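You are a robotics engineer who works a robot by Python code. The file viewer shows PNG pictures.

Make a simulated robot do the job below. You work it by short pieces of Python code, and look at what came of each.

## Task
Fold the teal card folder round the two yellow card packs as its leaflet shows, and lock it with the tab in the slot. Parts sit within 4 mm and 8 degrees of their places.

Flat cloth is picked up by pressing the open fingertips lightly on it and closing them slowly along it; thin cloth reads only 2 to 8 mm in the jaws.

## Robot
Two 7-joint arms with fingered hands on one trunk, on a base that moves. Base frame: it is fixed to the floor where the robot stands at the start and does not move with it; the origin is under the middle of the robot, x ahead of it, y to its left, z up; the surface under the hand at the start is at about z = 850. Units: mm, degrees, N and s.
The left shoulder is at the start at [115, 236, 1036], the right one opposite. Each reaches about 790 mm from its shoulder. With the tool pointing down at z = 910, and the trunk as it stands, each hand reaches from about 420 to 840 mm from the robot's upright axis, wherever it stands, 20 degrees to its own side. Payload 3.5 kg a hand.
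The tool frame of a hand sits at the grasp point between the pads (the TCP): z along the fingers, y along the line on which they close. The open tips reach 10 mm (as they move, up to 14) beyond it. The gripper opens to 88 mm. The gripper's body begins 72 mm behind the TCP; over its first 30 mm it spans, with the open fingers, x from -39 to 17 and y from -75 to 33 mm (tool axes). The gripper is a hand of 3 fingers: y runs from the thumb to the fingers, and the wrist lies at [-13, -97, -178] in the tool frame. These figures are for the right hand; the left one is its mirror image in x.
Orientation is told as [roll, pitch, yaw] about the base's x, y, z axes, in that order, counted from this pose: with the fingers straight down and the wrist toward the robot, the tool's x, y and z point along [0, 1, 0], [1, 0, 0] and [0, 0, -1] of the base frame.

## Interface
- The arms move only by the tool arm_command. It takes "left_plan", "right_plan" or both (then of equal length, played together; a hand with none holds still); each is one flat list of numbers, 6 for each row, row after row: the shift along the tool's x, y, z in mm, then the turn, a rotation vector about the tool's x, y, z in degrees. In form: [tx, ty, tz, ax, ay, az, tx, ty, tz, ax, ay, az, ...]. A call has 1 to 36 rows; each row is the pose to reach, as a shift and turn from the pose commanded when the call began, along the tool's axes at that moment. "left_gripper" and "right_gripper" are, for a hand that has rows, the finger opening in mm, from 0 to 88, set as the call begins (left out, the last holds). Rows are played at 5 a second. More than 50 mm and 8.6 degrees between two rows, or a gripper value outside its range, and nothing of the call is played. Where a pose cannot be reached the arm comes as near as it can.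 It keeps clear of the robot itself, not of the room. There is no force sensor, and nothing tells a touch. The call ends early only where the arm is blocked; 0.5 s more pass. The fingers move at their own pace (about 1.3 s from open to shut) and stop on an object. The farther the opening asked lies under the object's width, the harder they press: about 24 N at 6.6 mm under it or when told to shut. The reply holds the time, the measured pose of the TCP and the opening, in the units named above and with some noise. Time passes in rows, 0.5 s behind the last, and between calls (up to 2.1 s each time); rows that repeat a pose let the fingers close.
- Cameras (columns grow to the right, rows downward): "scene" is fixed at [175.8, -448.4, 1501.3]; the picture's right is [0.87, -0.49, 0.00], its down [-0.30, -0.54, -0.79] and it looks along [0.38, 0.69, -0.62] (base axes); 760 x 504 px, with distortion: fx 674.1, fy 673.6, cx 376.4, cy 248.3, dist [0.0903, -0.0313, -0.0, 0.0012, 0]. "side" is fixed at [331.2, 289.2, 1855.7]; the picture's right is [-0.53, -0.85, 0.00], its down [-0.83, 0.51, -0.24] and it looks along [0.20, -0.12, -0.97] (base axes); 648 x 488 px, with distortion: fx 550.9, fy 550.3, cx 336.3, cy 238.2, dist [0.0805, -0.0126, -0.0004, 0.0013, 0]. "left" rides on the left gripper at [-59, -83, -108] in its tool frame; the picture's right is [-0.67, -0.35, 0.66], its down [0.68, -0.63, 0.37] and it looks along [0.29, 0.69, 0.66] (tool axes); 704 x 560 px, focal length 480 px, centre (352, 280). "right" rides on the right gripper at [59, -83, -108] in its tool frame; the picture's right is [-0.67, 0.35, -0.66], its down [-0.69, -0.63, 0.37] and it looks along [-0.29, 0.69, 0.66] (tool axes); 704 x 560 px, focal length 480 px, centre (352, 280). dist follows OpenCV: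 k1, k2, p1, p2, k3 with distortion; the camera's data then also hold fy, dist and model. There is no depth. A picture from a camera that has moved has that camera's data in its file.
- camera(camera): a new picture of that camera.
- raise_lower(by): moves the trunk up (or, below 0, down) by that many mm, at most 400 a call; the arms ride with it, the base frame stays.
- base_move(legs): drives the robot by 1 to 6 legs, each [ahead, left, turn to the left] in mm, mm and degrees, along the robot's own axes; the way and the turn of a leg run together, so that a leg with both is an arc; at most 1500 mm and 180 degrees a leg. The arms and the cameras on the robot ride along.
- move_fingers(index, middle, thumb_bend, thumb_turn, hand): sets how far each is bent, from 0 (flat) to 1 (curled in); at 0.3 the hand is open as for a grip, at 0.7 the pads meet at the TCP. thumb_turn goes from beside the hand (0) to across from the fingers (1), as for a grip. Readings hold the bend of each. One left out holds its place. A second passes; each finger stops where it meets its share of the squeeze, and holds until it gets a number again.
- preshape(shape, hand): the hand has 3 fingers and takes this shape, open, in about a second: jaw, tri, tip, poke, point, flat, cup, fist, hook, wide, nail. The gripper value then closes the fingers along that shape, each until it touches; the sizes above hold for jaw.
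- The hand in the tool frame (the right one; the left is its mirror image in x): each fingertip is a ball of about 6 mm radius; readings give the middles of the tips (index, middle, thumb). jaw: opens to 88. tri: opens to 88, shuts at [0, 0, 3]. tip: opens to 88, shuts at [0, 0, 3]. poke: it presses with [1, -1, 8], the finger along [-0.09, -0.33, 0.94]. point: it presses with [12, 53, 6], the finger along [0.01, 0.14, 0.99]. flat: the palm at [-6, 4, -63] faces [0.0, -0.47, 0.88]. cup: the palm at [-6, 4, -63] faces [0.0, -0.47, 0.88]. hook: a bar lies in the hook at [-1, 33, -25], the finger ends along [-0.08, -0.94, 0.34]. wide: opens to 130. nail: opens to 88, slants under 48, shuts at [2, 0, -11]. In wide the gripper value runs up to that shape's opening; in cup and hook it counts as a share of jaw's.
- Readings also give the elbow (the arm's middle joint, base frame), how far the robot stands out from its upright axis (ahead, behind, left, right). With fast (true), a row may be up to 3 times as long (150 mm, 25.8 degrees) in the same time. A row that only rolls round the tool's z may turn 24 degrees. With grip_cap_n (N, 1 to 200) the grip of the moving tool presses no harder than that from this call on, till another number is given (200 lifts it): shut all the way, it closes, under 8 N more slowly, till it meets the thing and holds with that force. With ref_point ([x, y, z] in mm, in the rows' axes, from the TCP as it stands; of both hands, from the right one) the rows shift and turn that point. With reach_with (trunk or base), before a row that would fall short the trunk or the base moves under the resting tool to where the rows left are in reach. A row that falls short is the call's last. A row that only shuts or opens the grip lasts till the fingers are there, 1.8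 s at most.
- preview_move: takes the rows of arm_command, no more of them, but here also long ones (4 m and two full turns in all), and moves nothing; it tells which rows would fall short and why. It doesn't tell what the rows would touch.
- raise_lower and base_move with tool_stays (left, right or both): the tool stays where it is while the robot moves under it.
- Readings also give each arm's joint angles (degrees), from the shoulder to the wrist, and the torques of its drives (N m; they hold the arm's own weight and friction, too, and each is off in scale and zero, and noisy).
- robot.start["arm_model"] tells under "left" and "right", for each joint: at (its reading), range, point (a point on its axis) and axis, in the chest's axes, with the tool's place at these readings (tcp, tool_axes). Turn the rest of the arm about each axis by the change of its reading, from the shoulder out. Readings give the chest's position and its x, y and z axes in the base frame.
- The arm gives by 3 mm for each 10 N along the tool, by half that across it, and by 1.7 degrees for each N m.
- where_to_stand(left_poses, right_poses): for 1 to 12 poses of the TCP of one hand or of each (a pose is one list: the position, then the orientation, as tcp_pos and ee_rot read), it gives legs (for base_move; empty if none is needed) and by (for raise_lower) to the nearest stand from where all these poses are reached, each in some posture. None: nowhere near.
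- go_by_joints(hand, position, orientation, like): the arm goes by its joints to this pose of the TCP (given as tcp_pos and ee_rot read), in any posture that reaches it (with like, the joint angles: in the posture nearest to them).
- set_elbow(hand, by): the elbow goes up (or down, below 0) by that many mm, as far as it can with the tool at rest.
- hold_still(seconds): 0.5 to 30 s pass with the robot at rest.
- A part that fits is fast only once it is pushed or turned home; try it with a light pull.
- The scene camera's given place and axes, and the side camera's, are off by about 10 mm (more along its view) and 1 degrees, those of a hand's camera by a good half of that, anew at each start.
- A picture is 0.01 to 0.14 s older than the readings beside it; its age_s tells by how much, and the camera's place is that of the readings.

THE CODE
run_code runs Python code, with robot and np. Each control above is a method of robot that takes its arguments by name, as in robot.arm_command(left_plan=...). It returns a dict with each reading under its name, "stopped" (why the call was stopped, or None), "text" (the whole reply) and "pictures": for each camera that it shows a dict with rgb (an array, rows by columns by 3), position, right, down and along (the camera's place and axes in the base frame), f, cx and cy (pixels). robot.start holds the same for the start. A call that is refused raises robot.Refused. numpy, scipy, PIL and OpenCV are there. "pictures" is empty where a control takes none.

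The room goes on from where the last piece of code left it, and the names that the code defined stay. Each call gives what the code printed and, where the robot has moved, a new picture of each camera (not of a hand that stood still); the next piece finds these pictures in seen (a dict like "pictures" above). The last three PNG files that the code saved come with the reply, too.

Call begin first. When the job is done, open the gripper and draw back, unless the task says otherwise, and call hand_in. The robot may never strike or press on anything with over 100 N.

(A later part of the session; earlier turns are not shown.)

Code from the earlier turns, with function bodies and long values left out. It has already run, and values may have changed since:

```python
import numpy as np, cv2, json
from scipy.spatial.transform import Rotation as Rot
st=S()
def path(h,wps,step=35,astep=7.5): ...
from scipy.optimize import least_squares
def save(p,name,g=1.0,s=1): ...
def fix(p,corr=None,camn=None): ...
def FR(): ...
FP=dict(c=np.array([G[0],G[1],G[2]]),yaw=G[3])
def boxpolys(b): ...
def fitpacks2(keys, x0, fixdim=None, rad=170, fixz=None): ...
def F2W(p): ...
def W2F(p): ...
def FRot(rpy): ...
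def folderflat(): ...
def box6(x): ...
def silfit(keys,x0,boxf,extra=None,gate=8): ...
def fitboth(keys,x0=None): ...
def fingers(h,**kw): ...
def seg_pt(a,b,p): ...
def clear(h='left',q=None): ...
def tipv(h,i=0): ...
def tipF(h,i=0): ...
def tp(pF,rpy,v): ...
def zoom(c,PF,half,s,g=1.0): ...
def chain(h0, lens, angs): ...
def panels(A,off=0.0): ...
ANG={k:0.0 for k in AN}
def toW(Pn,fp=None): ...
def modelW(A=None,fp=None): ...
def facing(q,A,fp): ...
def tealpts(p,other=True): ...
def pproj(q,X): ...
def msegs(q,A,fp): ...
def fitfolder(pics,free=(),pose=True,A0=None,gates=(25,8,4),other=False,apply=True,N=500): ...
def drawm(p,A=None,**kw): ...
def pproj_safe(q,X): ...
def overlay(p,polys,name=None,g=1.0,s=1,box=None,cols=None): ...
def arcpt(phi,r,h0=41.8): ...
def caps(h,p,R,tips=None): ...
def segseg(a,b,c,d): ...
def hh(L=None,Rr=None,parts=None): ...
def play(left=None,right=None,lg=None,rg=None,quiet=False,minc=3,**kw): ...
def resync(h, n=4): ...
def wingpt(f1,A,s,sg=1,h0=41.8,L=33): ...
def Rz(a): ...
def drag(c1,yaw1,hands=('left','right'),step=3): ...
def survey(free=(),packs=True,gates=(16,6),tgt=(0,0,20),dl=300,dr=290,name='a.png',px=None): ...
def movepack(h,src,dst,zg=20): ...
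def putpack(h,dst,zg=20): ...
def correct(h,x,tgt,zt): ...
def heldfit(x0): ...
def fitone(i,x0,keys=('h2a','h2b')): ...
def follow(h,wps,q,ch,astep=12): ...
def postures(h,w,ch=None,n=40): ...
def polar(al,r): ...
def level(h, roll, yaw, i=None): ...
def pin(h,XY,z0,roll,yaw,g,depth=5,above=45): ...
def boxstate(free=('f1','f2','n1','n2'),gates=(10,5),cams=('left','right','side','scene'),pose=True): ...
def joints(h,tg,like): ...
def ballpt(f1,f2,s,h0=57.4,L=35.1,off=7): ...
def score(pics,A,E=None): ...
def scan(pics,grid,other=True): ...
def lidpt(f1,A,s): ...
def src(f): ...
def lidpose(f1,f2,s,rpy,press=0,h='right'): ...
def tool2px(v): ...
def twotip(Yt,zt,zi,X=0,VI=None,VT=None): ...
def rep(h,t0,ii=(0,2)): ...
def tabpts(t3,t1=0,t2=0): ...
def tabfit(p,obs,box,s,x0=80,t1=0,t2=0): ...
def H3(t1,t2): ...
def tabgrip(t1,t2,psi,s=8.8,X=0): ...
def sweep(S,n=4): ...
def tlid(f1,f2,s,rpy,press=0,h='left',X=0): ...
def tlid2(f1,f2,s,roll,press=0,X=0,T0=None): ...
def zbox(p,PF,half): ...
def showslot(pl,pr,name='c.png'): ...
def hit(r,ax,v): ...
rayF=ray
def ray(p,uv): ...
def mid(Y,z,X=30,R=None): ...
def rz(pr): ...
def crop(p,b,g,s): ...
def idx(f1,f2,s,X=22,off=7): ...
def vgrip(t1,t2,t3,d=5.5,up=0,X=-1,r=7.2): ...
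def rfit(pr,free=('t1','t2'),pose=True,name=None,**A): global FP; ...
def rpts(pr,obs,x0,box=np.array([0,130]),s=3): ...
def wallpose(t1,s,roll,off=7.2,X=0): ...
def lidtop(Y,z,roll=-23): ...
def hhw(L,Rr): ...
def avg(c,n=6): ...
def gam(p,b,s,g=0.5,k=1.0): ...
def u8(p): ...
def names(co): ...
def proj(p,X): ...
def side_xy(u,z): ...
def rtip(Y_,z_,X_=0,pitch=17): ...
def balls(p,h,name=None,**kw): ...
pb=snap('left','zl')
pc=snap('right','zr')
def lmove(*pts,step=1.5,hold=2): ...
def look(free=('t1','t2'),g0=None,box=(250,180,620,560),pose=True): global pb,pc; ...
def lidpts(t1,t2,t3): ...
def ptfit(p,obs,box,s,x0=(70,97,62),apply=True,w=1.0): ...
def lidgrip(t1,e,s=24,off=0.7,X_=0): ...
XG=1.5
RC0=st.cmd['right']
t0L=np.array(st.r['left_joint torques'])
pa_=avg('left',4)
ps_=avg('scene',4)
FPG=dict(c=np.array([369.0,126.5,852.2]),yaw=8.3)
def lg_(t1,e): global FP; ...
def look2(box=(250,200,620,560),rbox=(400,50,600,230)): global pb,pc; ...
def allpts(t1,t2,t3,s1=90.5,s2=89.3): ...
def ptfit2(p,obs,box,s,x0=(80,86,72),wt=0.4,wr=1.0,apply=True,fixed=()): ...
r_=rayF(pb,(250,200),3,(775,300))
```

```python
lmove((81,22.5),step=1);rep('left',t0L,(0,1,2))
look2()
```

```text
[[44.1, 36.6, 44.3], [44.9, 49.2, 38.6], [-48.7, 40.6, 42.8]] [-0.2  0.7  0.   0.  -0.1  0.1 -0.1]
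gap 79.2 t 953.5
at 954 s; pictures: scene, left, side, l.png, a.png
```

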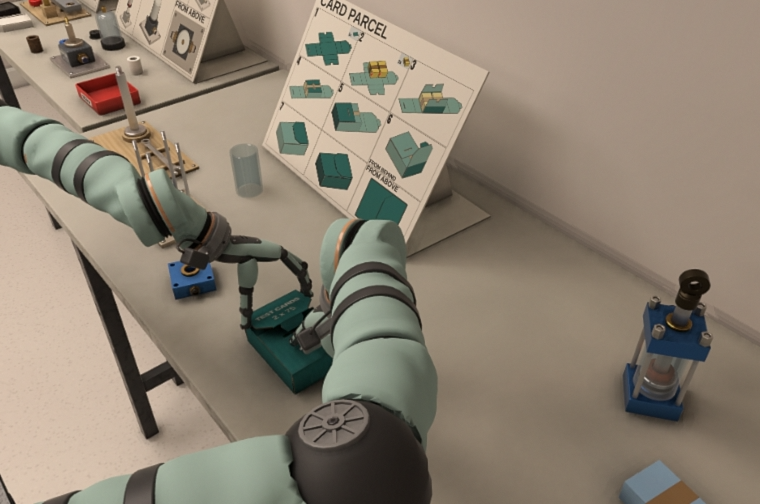

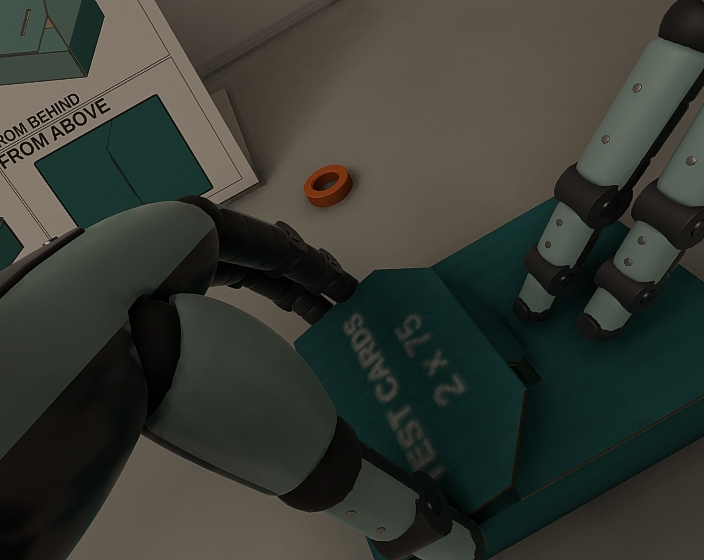

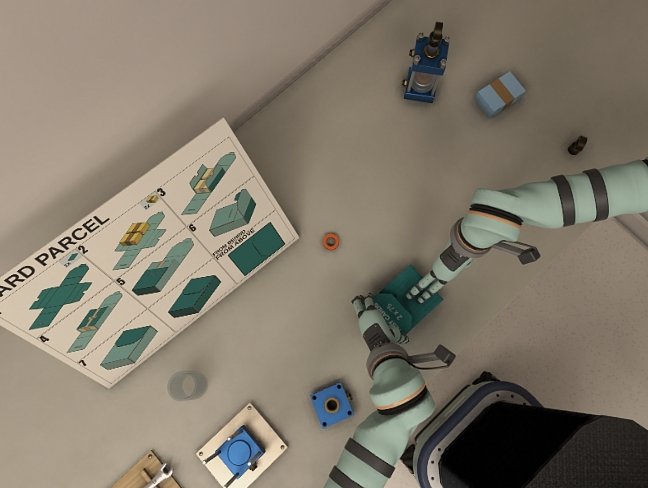

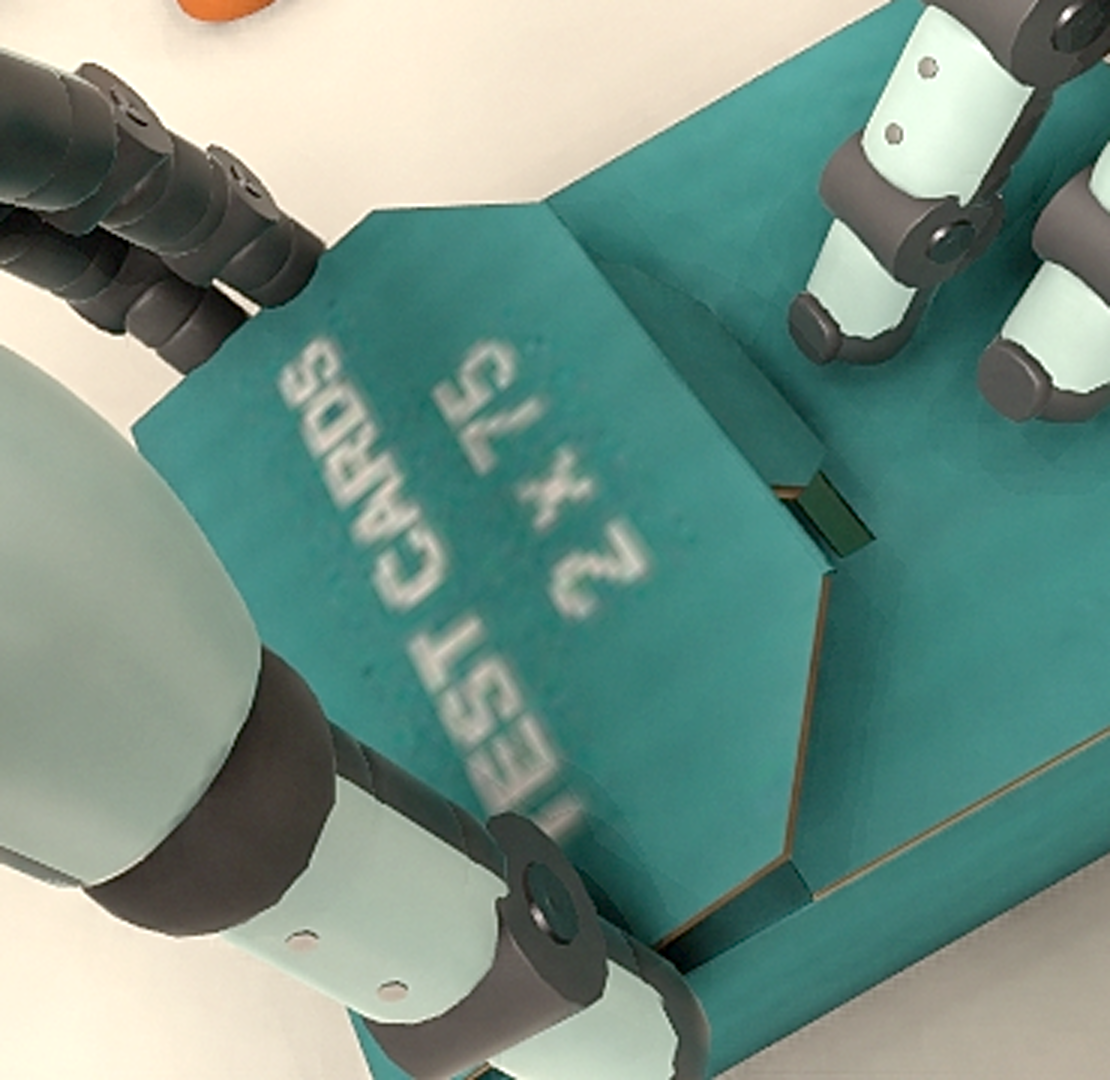

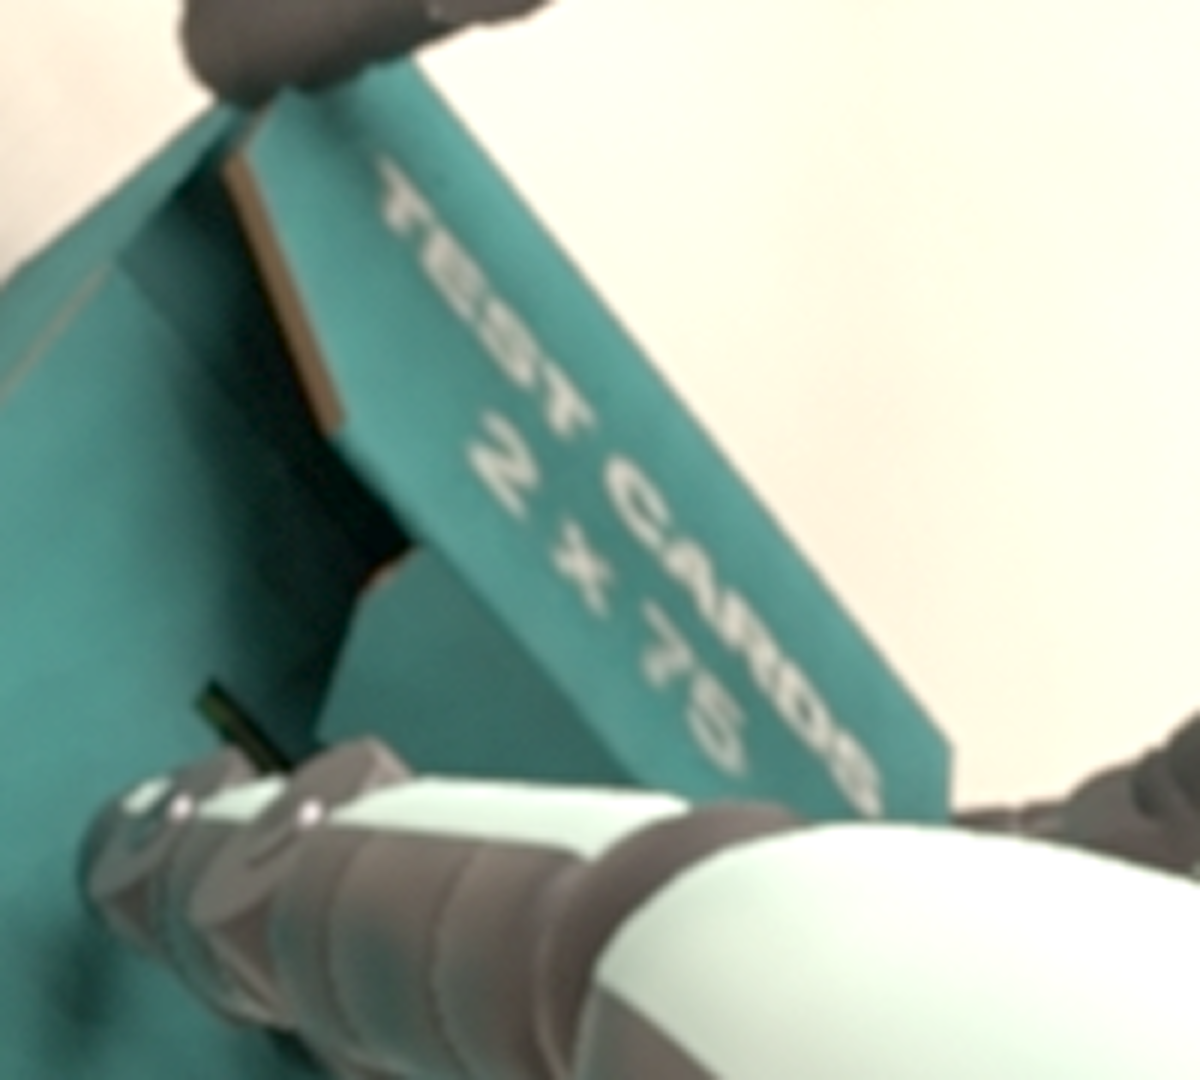

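```python
x_=ptfit2(pb,dict(sf=(545,202),sn=(826,566),cn=(785,853),cf=(373,211),rf=(132,428),tn=(826,448),mn=(805,487),an=(875,538),bn=(842,559),en=(811,900)),(250,200),3)
x2_=ptfit2(pc,dict(sn=(347,420),cn=(246,152),rf=(955,745),tn=(316,728),mn=(362,598),an=(192,703),bn=(213,680),en=(116,266)),(400,50),6,apply=False,wt=0.2)
r_=rayF(pb,(250,200),3,(795,335));print('nail',hit(r_,2,43)-x_[3:6],hit(r_,2,41)-x_[3:6])
print(tipF('right',1),tipF('right',0))
```

```text
t1 81.9 t2 81.7 t3 70.5 e 16.5 sd [0.2 0.4 1. ] H [ 7.8 53.3] off [-1.5 -0.3  1.7 -0.5 -0.7  0.9] rms 0.90
t1 77.7 t2 87.3 t3 60.9 e 15.0 sd [1.5 2.1 6.2] H [10.2 51.4] off [ 0.9 -2.   0.3 -0.8 -0.8 -0.2] rms 0.65
nail [ 3.6 -6.9 41.3] [ 4.9 -7.4 39.3]
[  0.8 -15.6  40.4] [-16.6 -23.8  44.9]
at 954 s; pictures: none, as the robot has not moved
```

```python
lmove((81.5,20.2),step=1)
YF=FR()@np.array([0,1,0.]);ZF=np.array([0,0,1.])
def radv(dy,dz=0.7,step=1.0,hold=2):
    ps_=path('right',[(RC0[0]+dy*YF+dz*ZF,RC0[1],step)]);return play(right=ps_+[ps_[-1]]*hold,quiet=True)
t0R=np.array(st.r['right_joint torques'])
radv(0);radv(10);rep('right',t0R,(0,1))
look2()
```

```text
[[-15.7, -15.4, 46.0], [3.1, -8.3, 40.2]] [-0.1 -0.6  0.5  0.8  0.2 -0.1 -0.1]
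gap 75.7 t 957.6
at 958 s; pictures: scene, right, left, side, l.png, a.png
```

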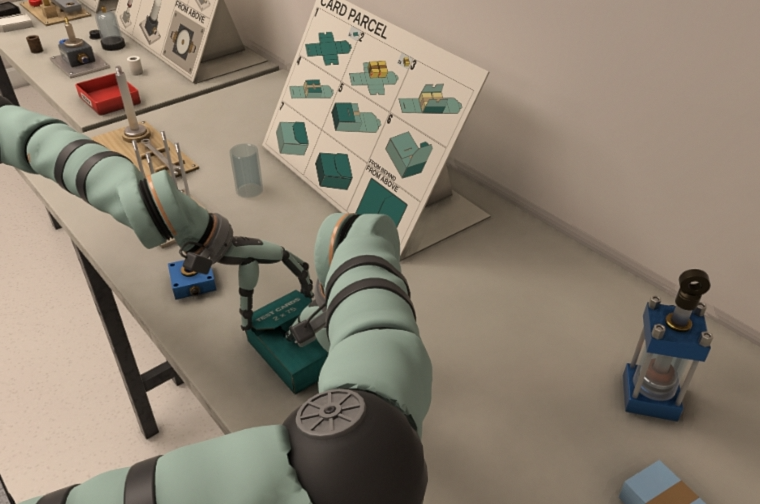

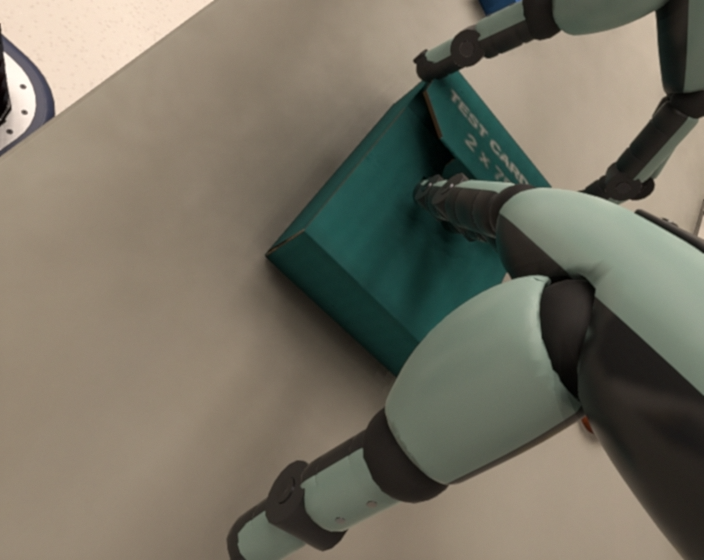

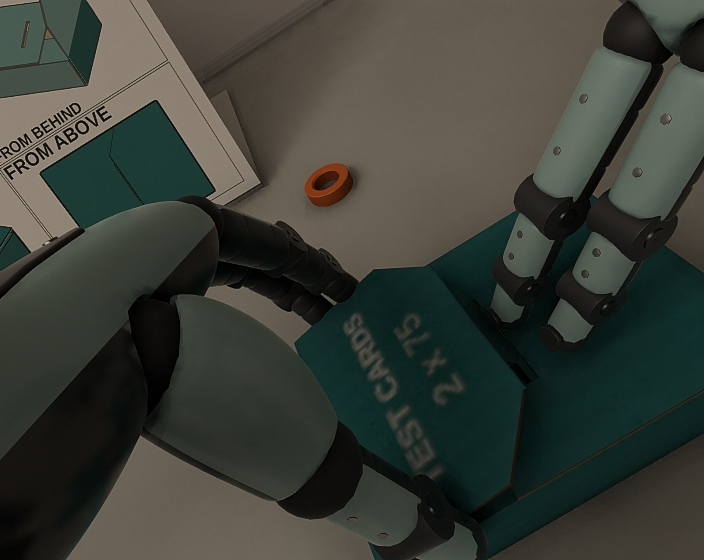

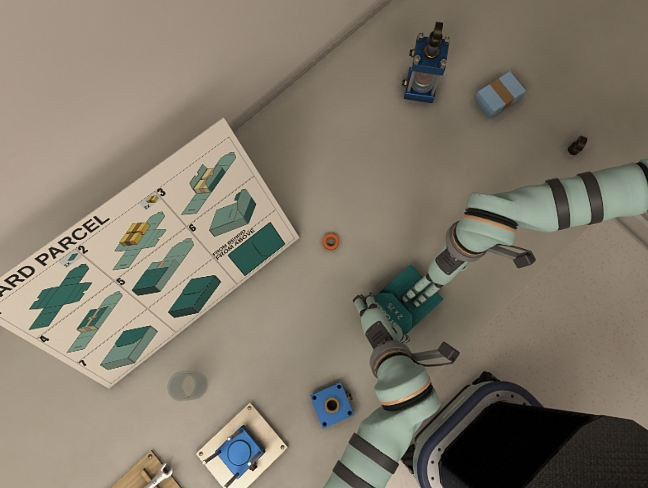

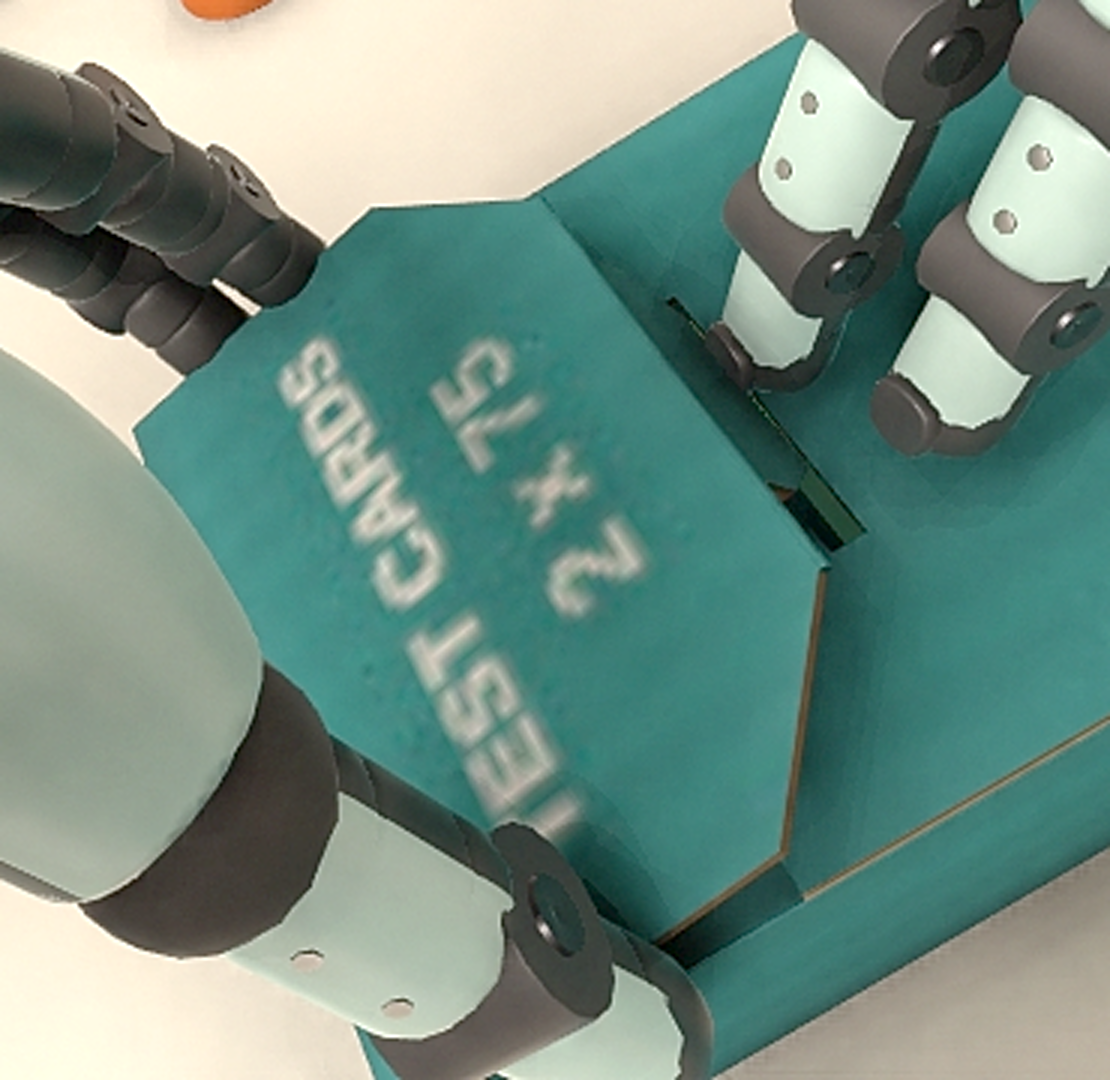

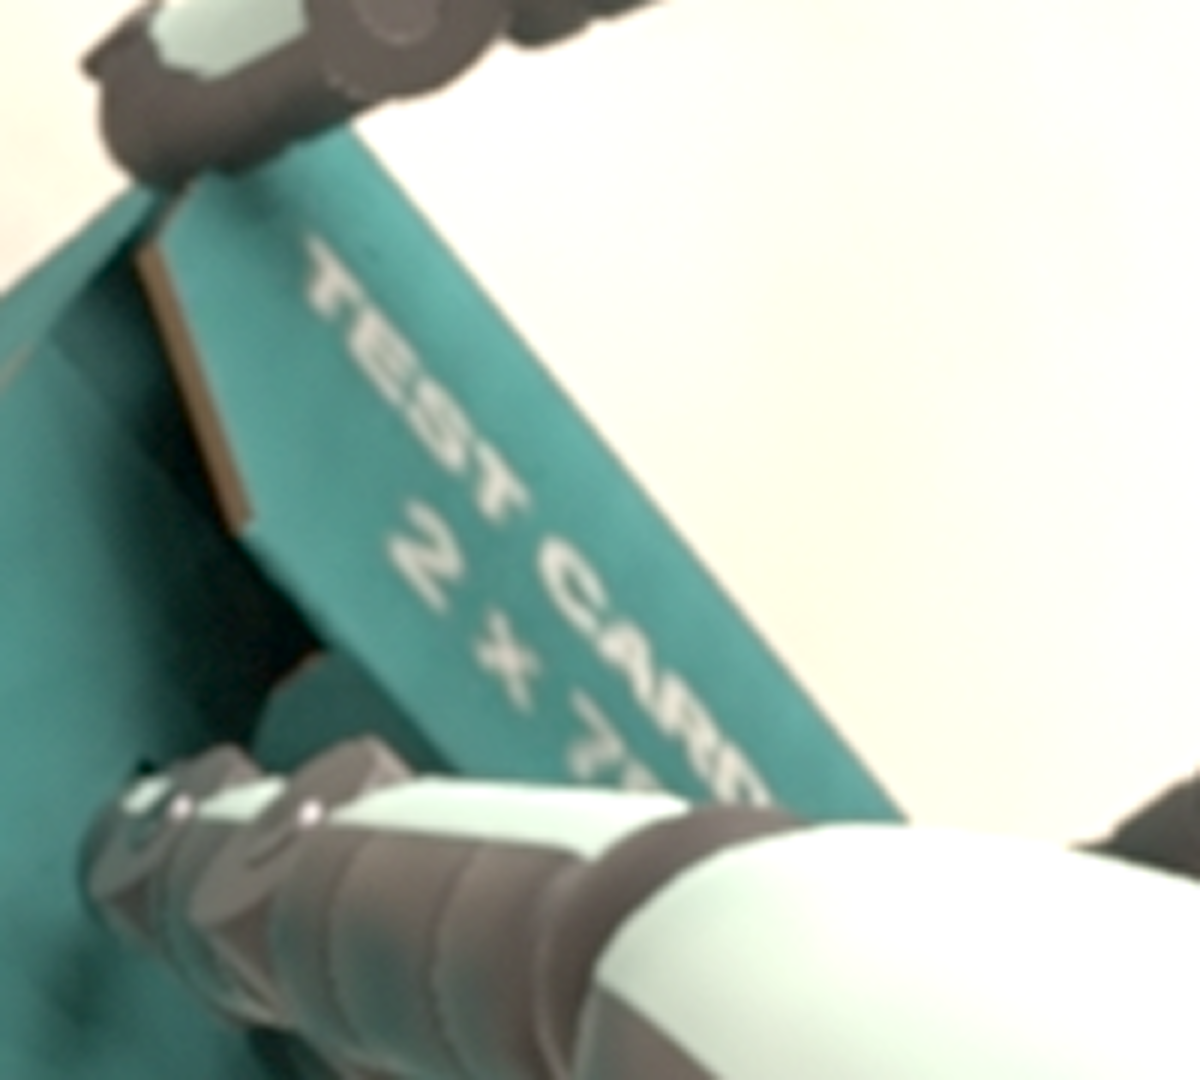

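```python
x_=ptfit2(pb,dict(sf=(541,198),sn=(823,563),cn=(782,850),cf=(371,209),rf=(133,430),tn=(803,466),mn=(796,488),an=(866,530),bn=(833,552),en=(803,898)),(250,200),3)
r_=rayF(pb,(250,200),3,(718,362));print('nail',hit(r_,2,44.5)-x_[3:6])
radv(13.5);rep('right',t0R,(0,1))
look2()
ps_=avg('scene',5);save(gam(ps_,(235,280,335,380),10,0.7,1.5),'/tmp/s.png')
```

```text
t1 83.2 t2 81.8 t3 83.7 e 15.0 sd [0.2 0.4 0.9] H [ 6.5 52. ] off [-0.3 -1.   0.6 -0.4 -0.7  0.9] rms 0.76
nail [ 2.   1.3 43.9]
[[-16.4, -10.4, 46.9], [2.4, -3.4, 41.1]] [ 0.  -2.   0.3  0.5  0.3 -0.1 -0.1]
gap 75.7 t 958.9
at 959 s; pictures: scene, right, side, l.png, a.png, s.png
```

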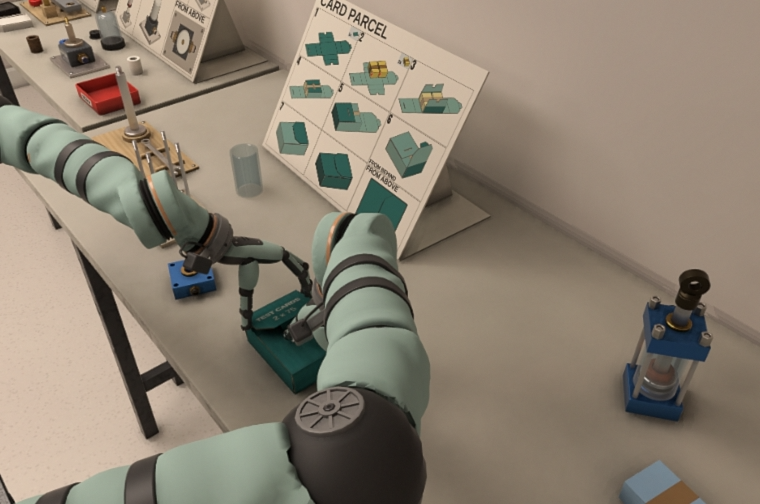

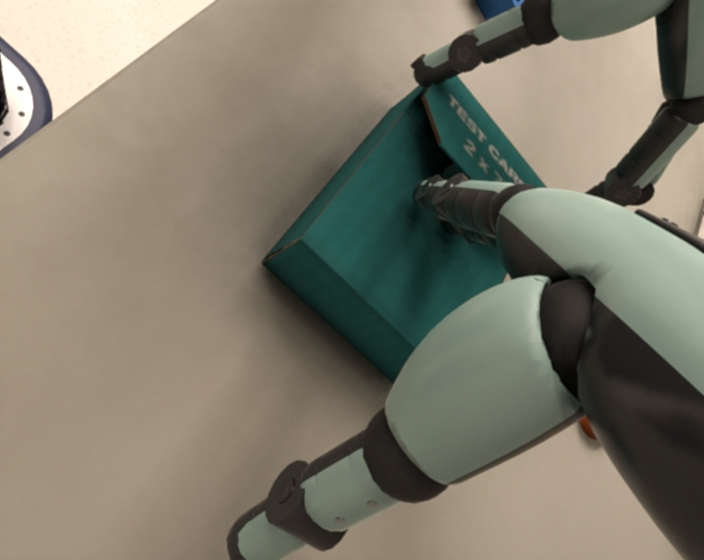

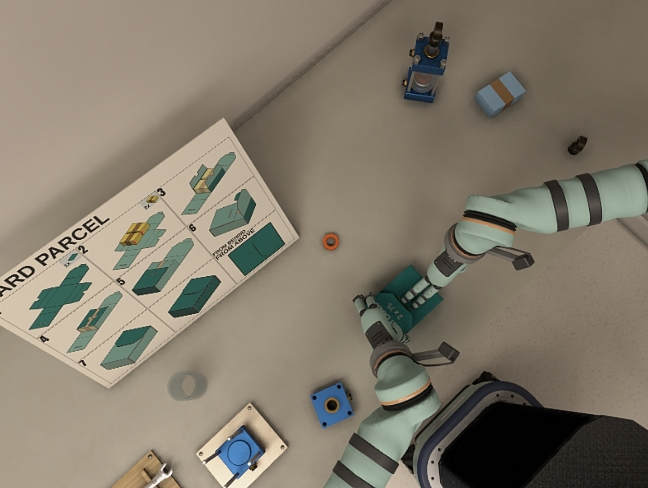

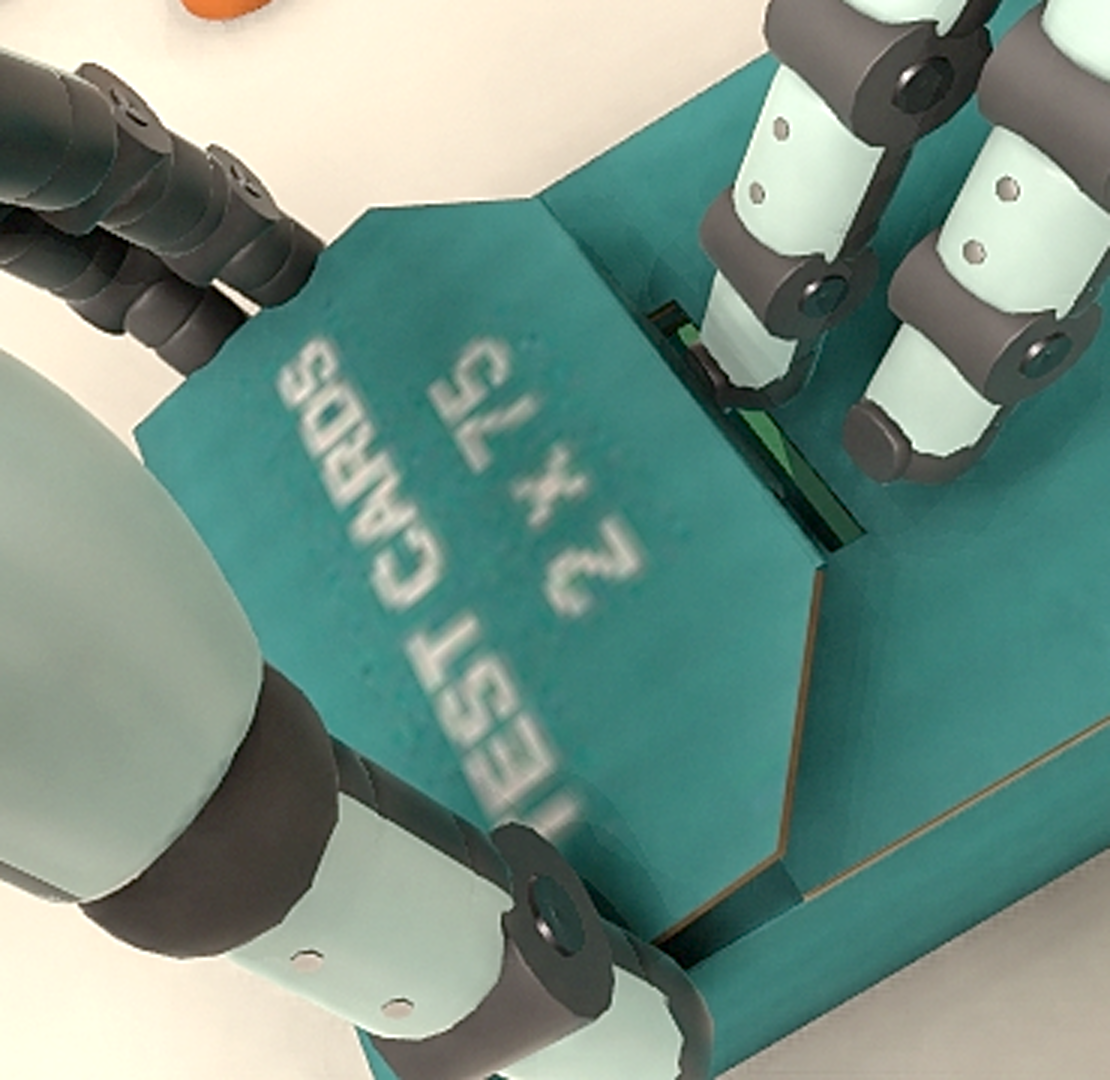

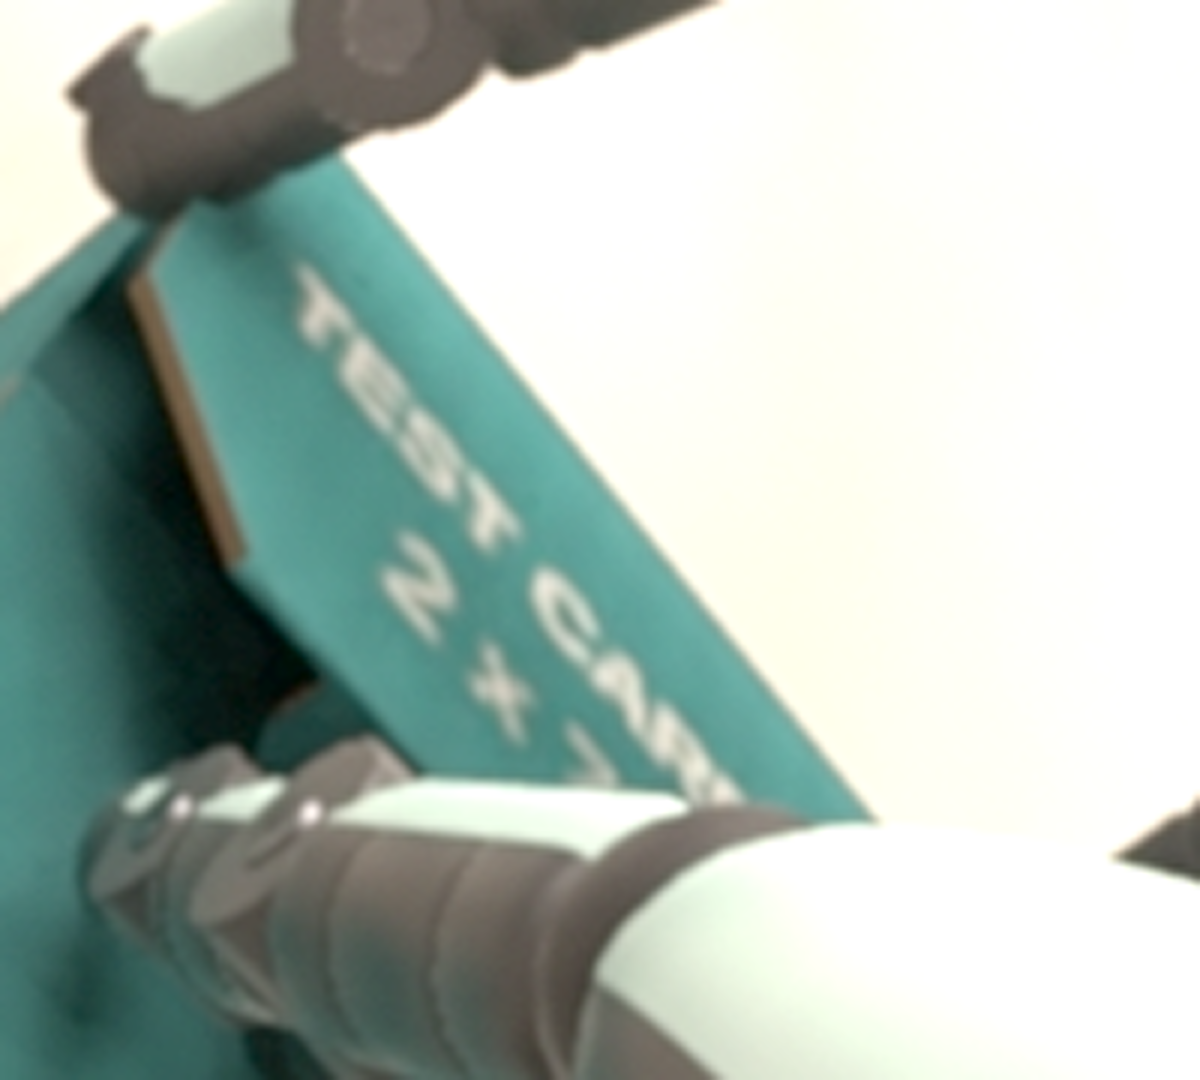

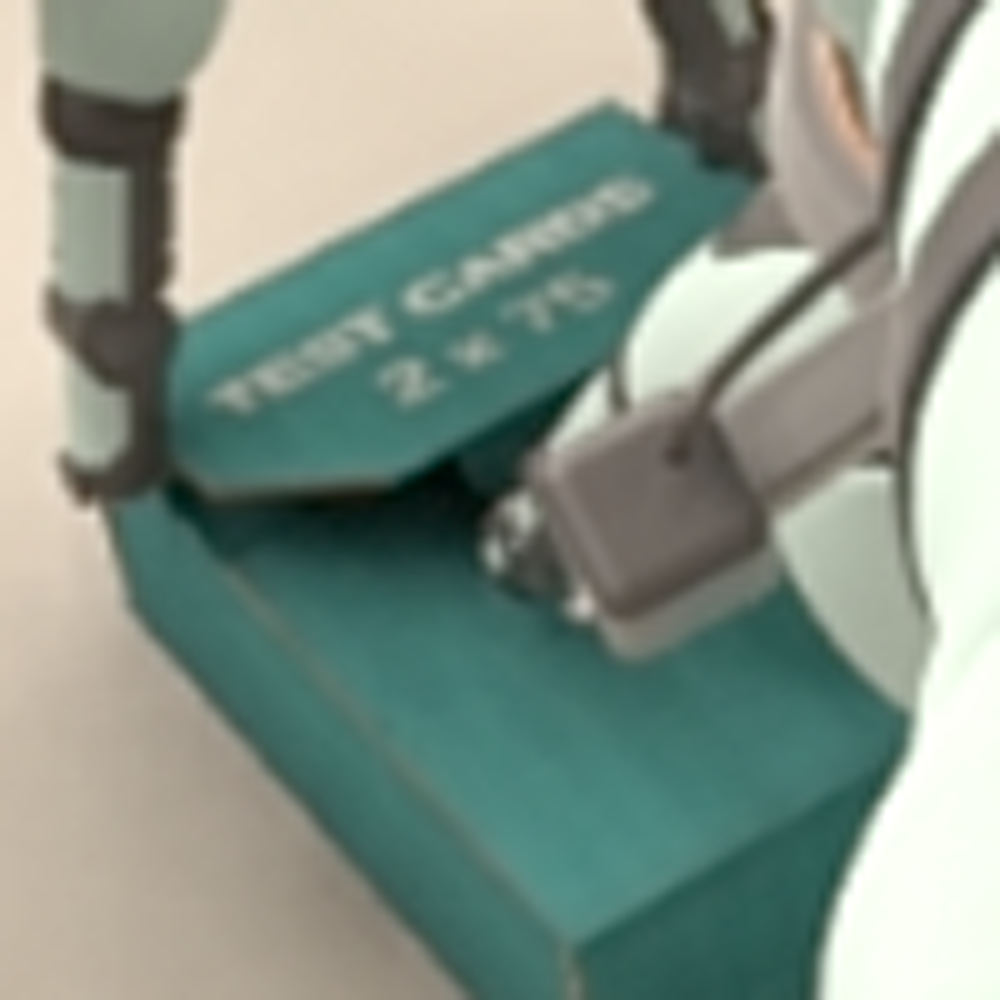

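```python
save(gam(pb,(440,280,550,400),9,0.5,3.0),'/tmp/s.png')
x_=ptfit2(pb,dict(sf=(539,197),sn=(820,563),cn=(779,851),cf=(370,209),rf=(134,431),tn=(776,482),an=(866,532),bn=(833,553),en=(803,900)),(250,200),3)
r_=rayF(pb,(250,200),3,(693,382));print('nail',hit(r_,2,44.5)-x_[3:6])
pbA=pb
radv(16.8);rep('right',t0R,(0,1))
look2()
```

```text
t1 83.3 t2 81.2 t3 96.3 e 15.5 sd [0.2 0.4 0.9] H [ 6.6 52.5] off [-0.5 -1.   0.4 -0.4 -0.7  0.9] rms 0.76
nail [ 1.5  4.5 44.1]
[[-15.9, -7.8, 45.7], [2.5, -0.8, 40.6]] [-0.3 -0.4  0.3  0.2  0.3 -0.1 -0. ]
gap 80.9 t 960.4
at 960 s; pictures: scene, right, left, side, s.png, l.png, a.png
```

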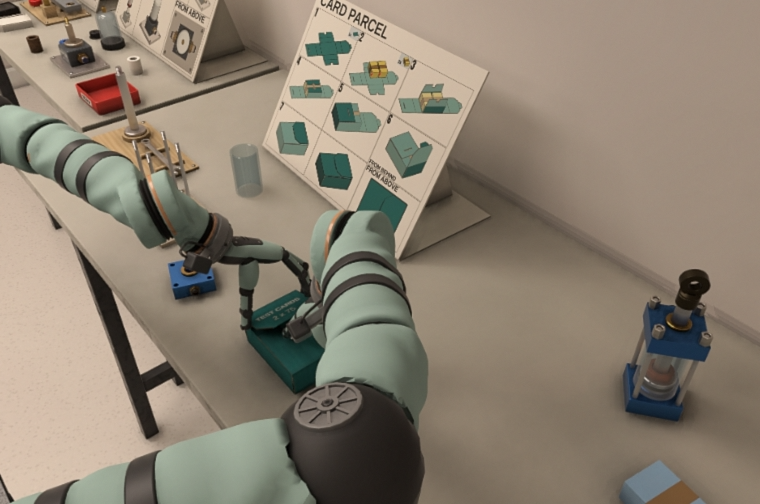

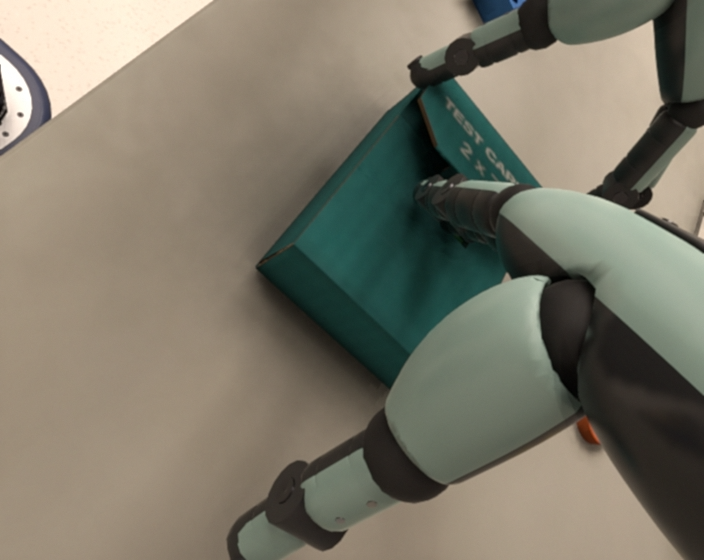

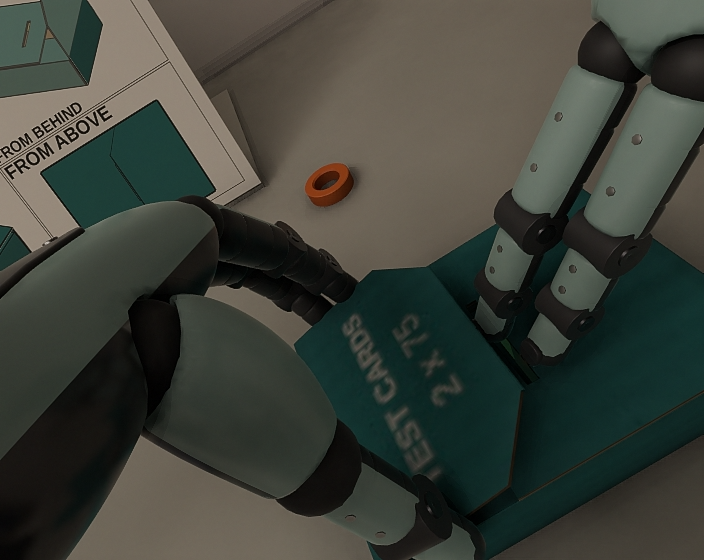

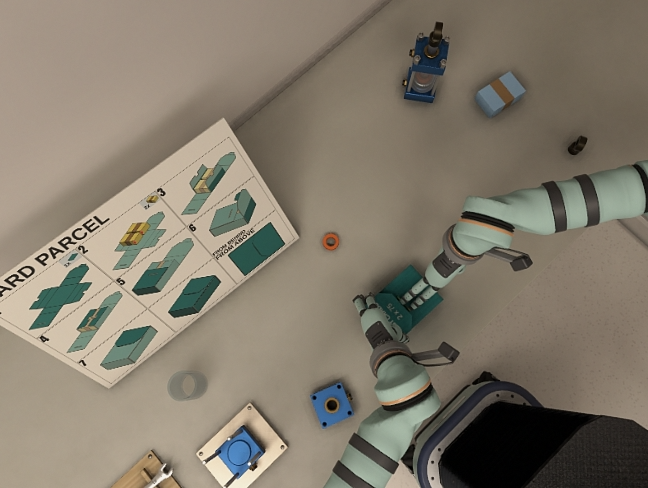

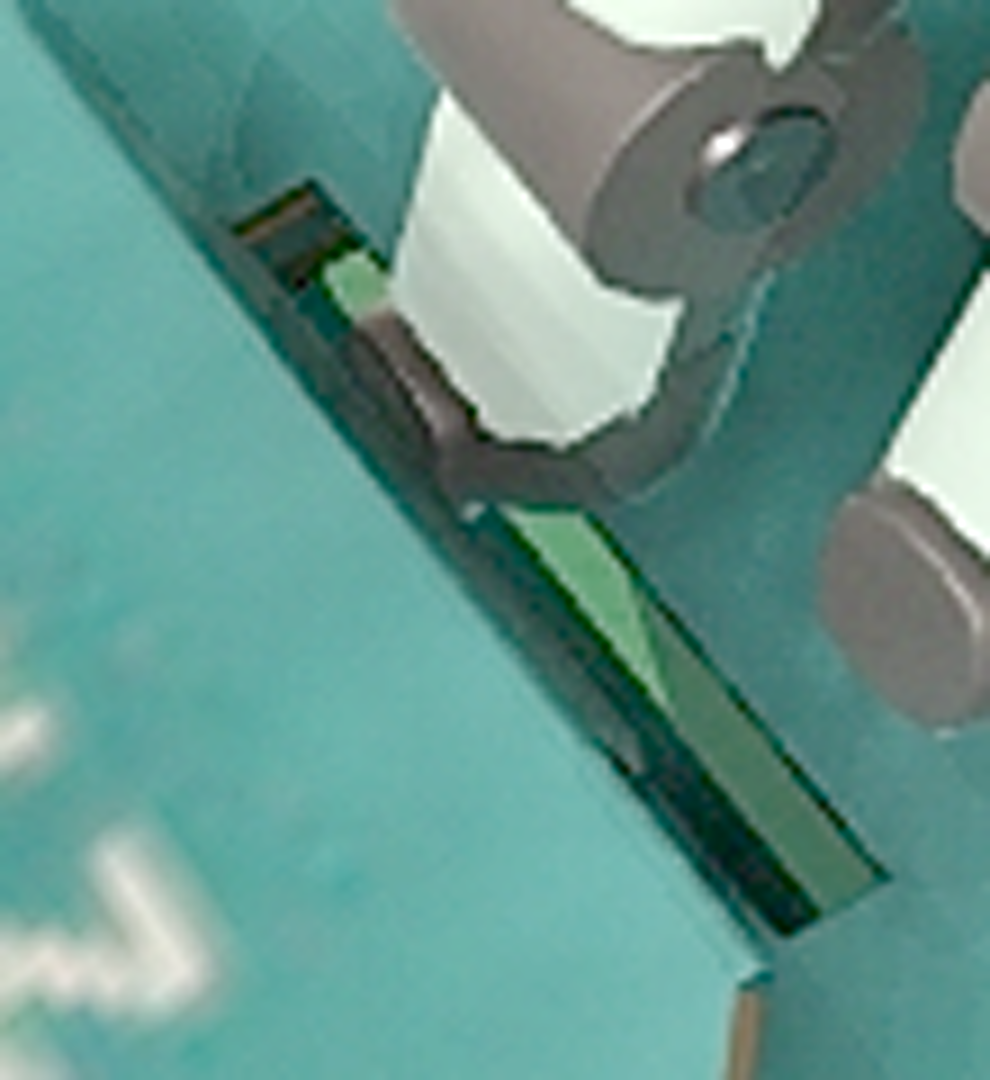

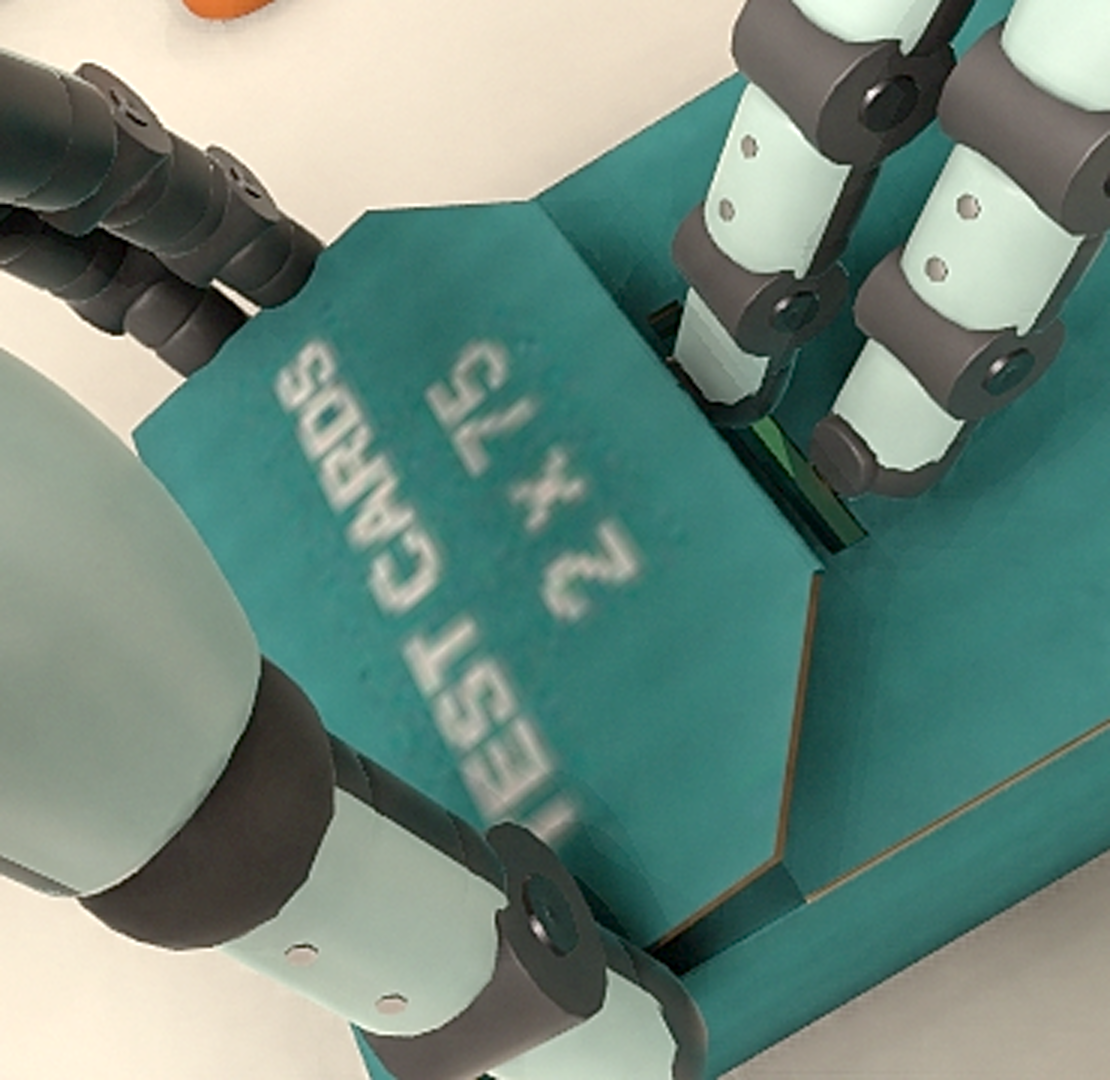

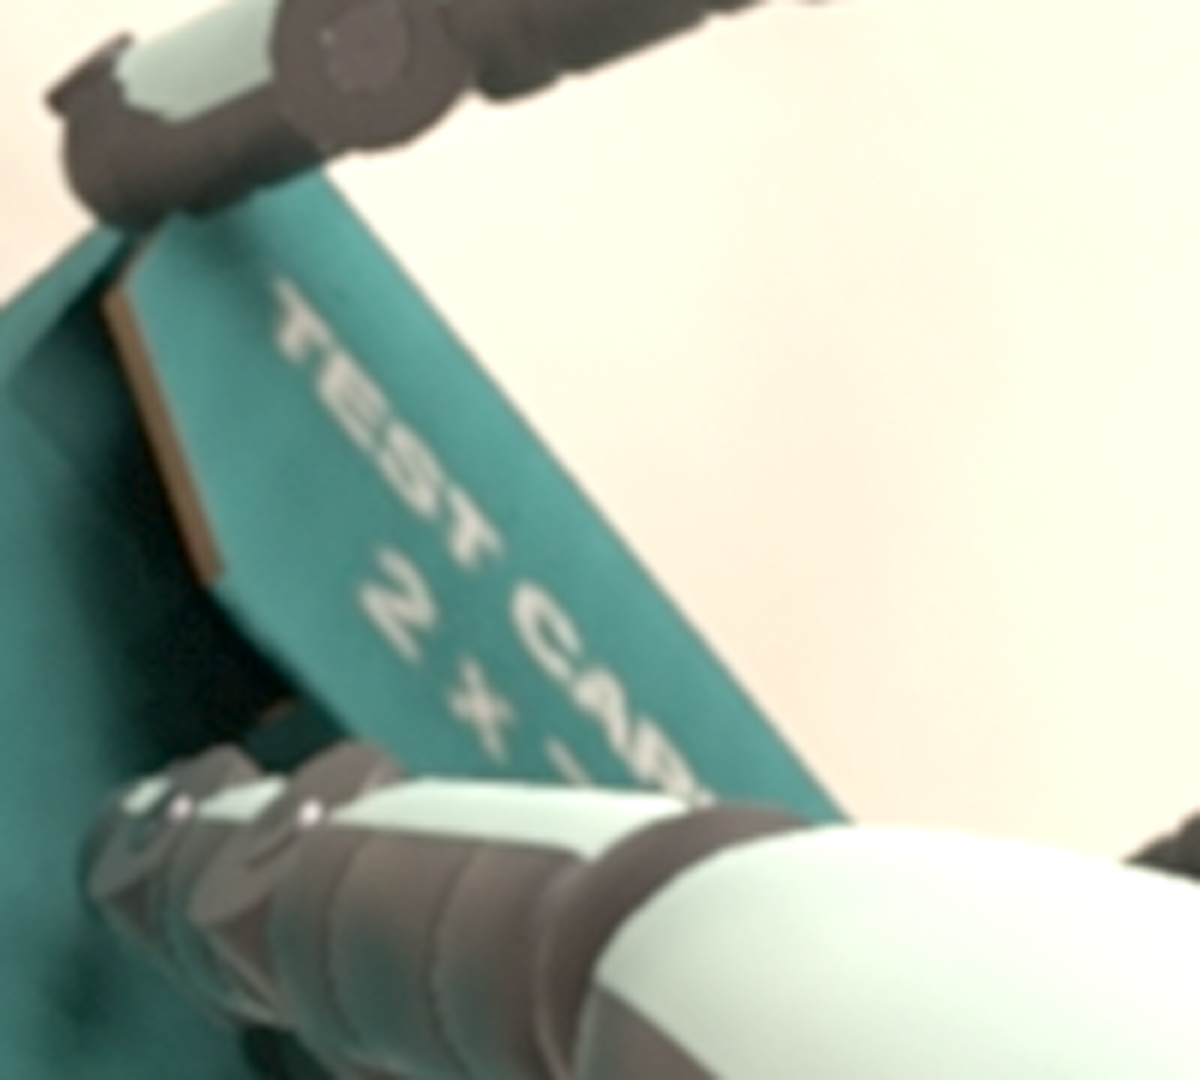

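```python
radv(17.8);rep('right',t0R,(0,1));pbB=u8(avg('left',2))
st.r=robot.hold_still(seconds=25);pbC=u8(avg('left',2))
radv(6,dz=0.7,step=1.5);rep('right',t0R,(0,1))
look2()
save(np.hstack([gam(p_,(440,260,570,400),5,0.5,3.0) for p_ in (pbB,pbC,pb)]),'/tmp/s.png')
```

```text
[[-14.7, -6.7, 45.5], [3.7, -0.8, 39.1]] [ 0.4 -1.   0.4  1.   0.3 -0.1  0. ]
[[-15.6, -18.3, 45.9], [2.0, -9.6, 41.4]] [ 0.4 -1.1  0.2  0.1  0.2  0.  -0.1]
gap 75.2 t 988.4
at 988 s; pictures: scene, right, left, side, l.png, a.png, s.png
```

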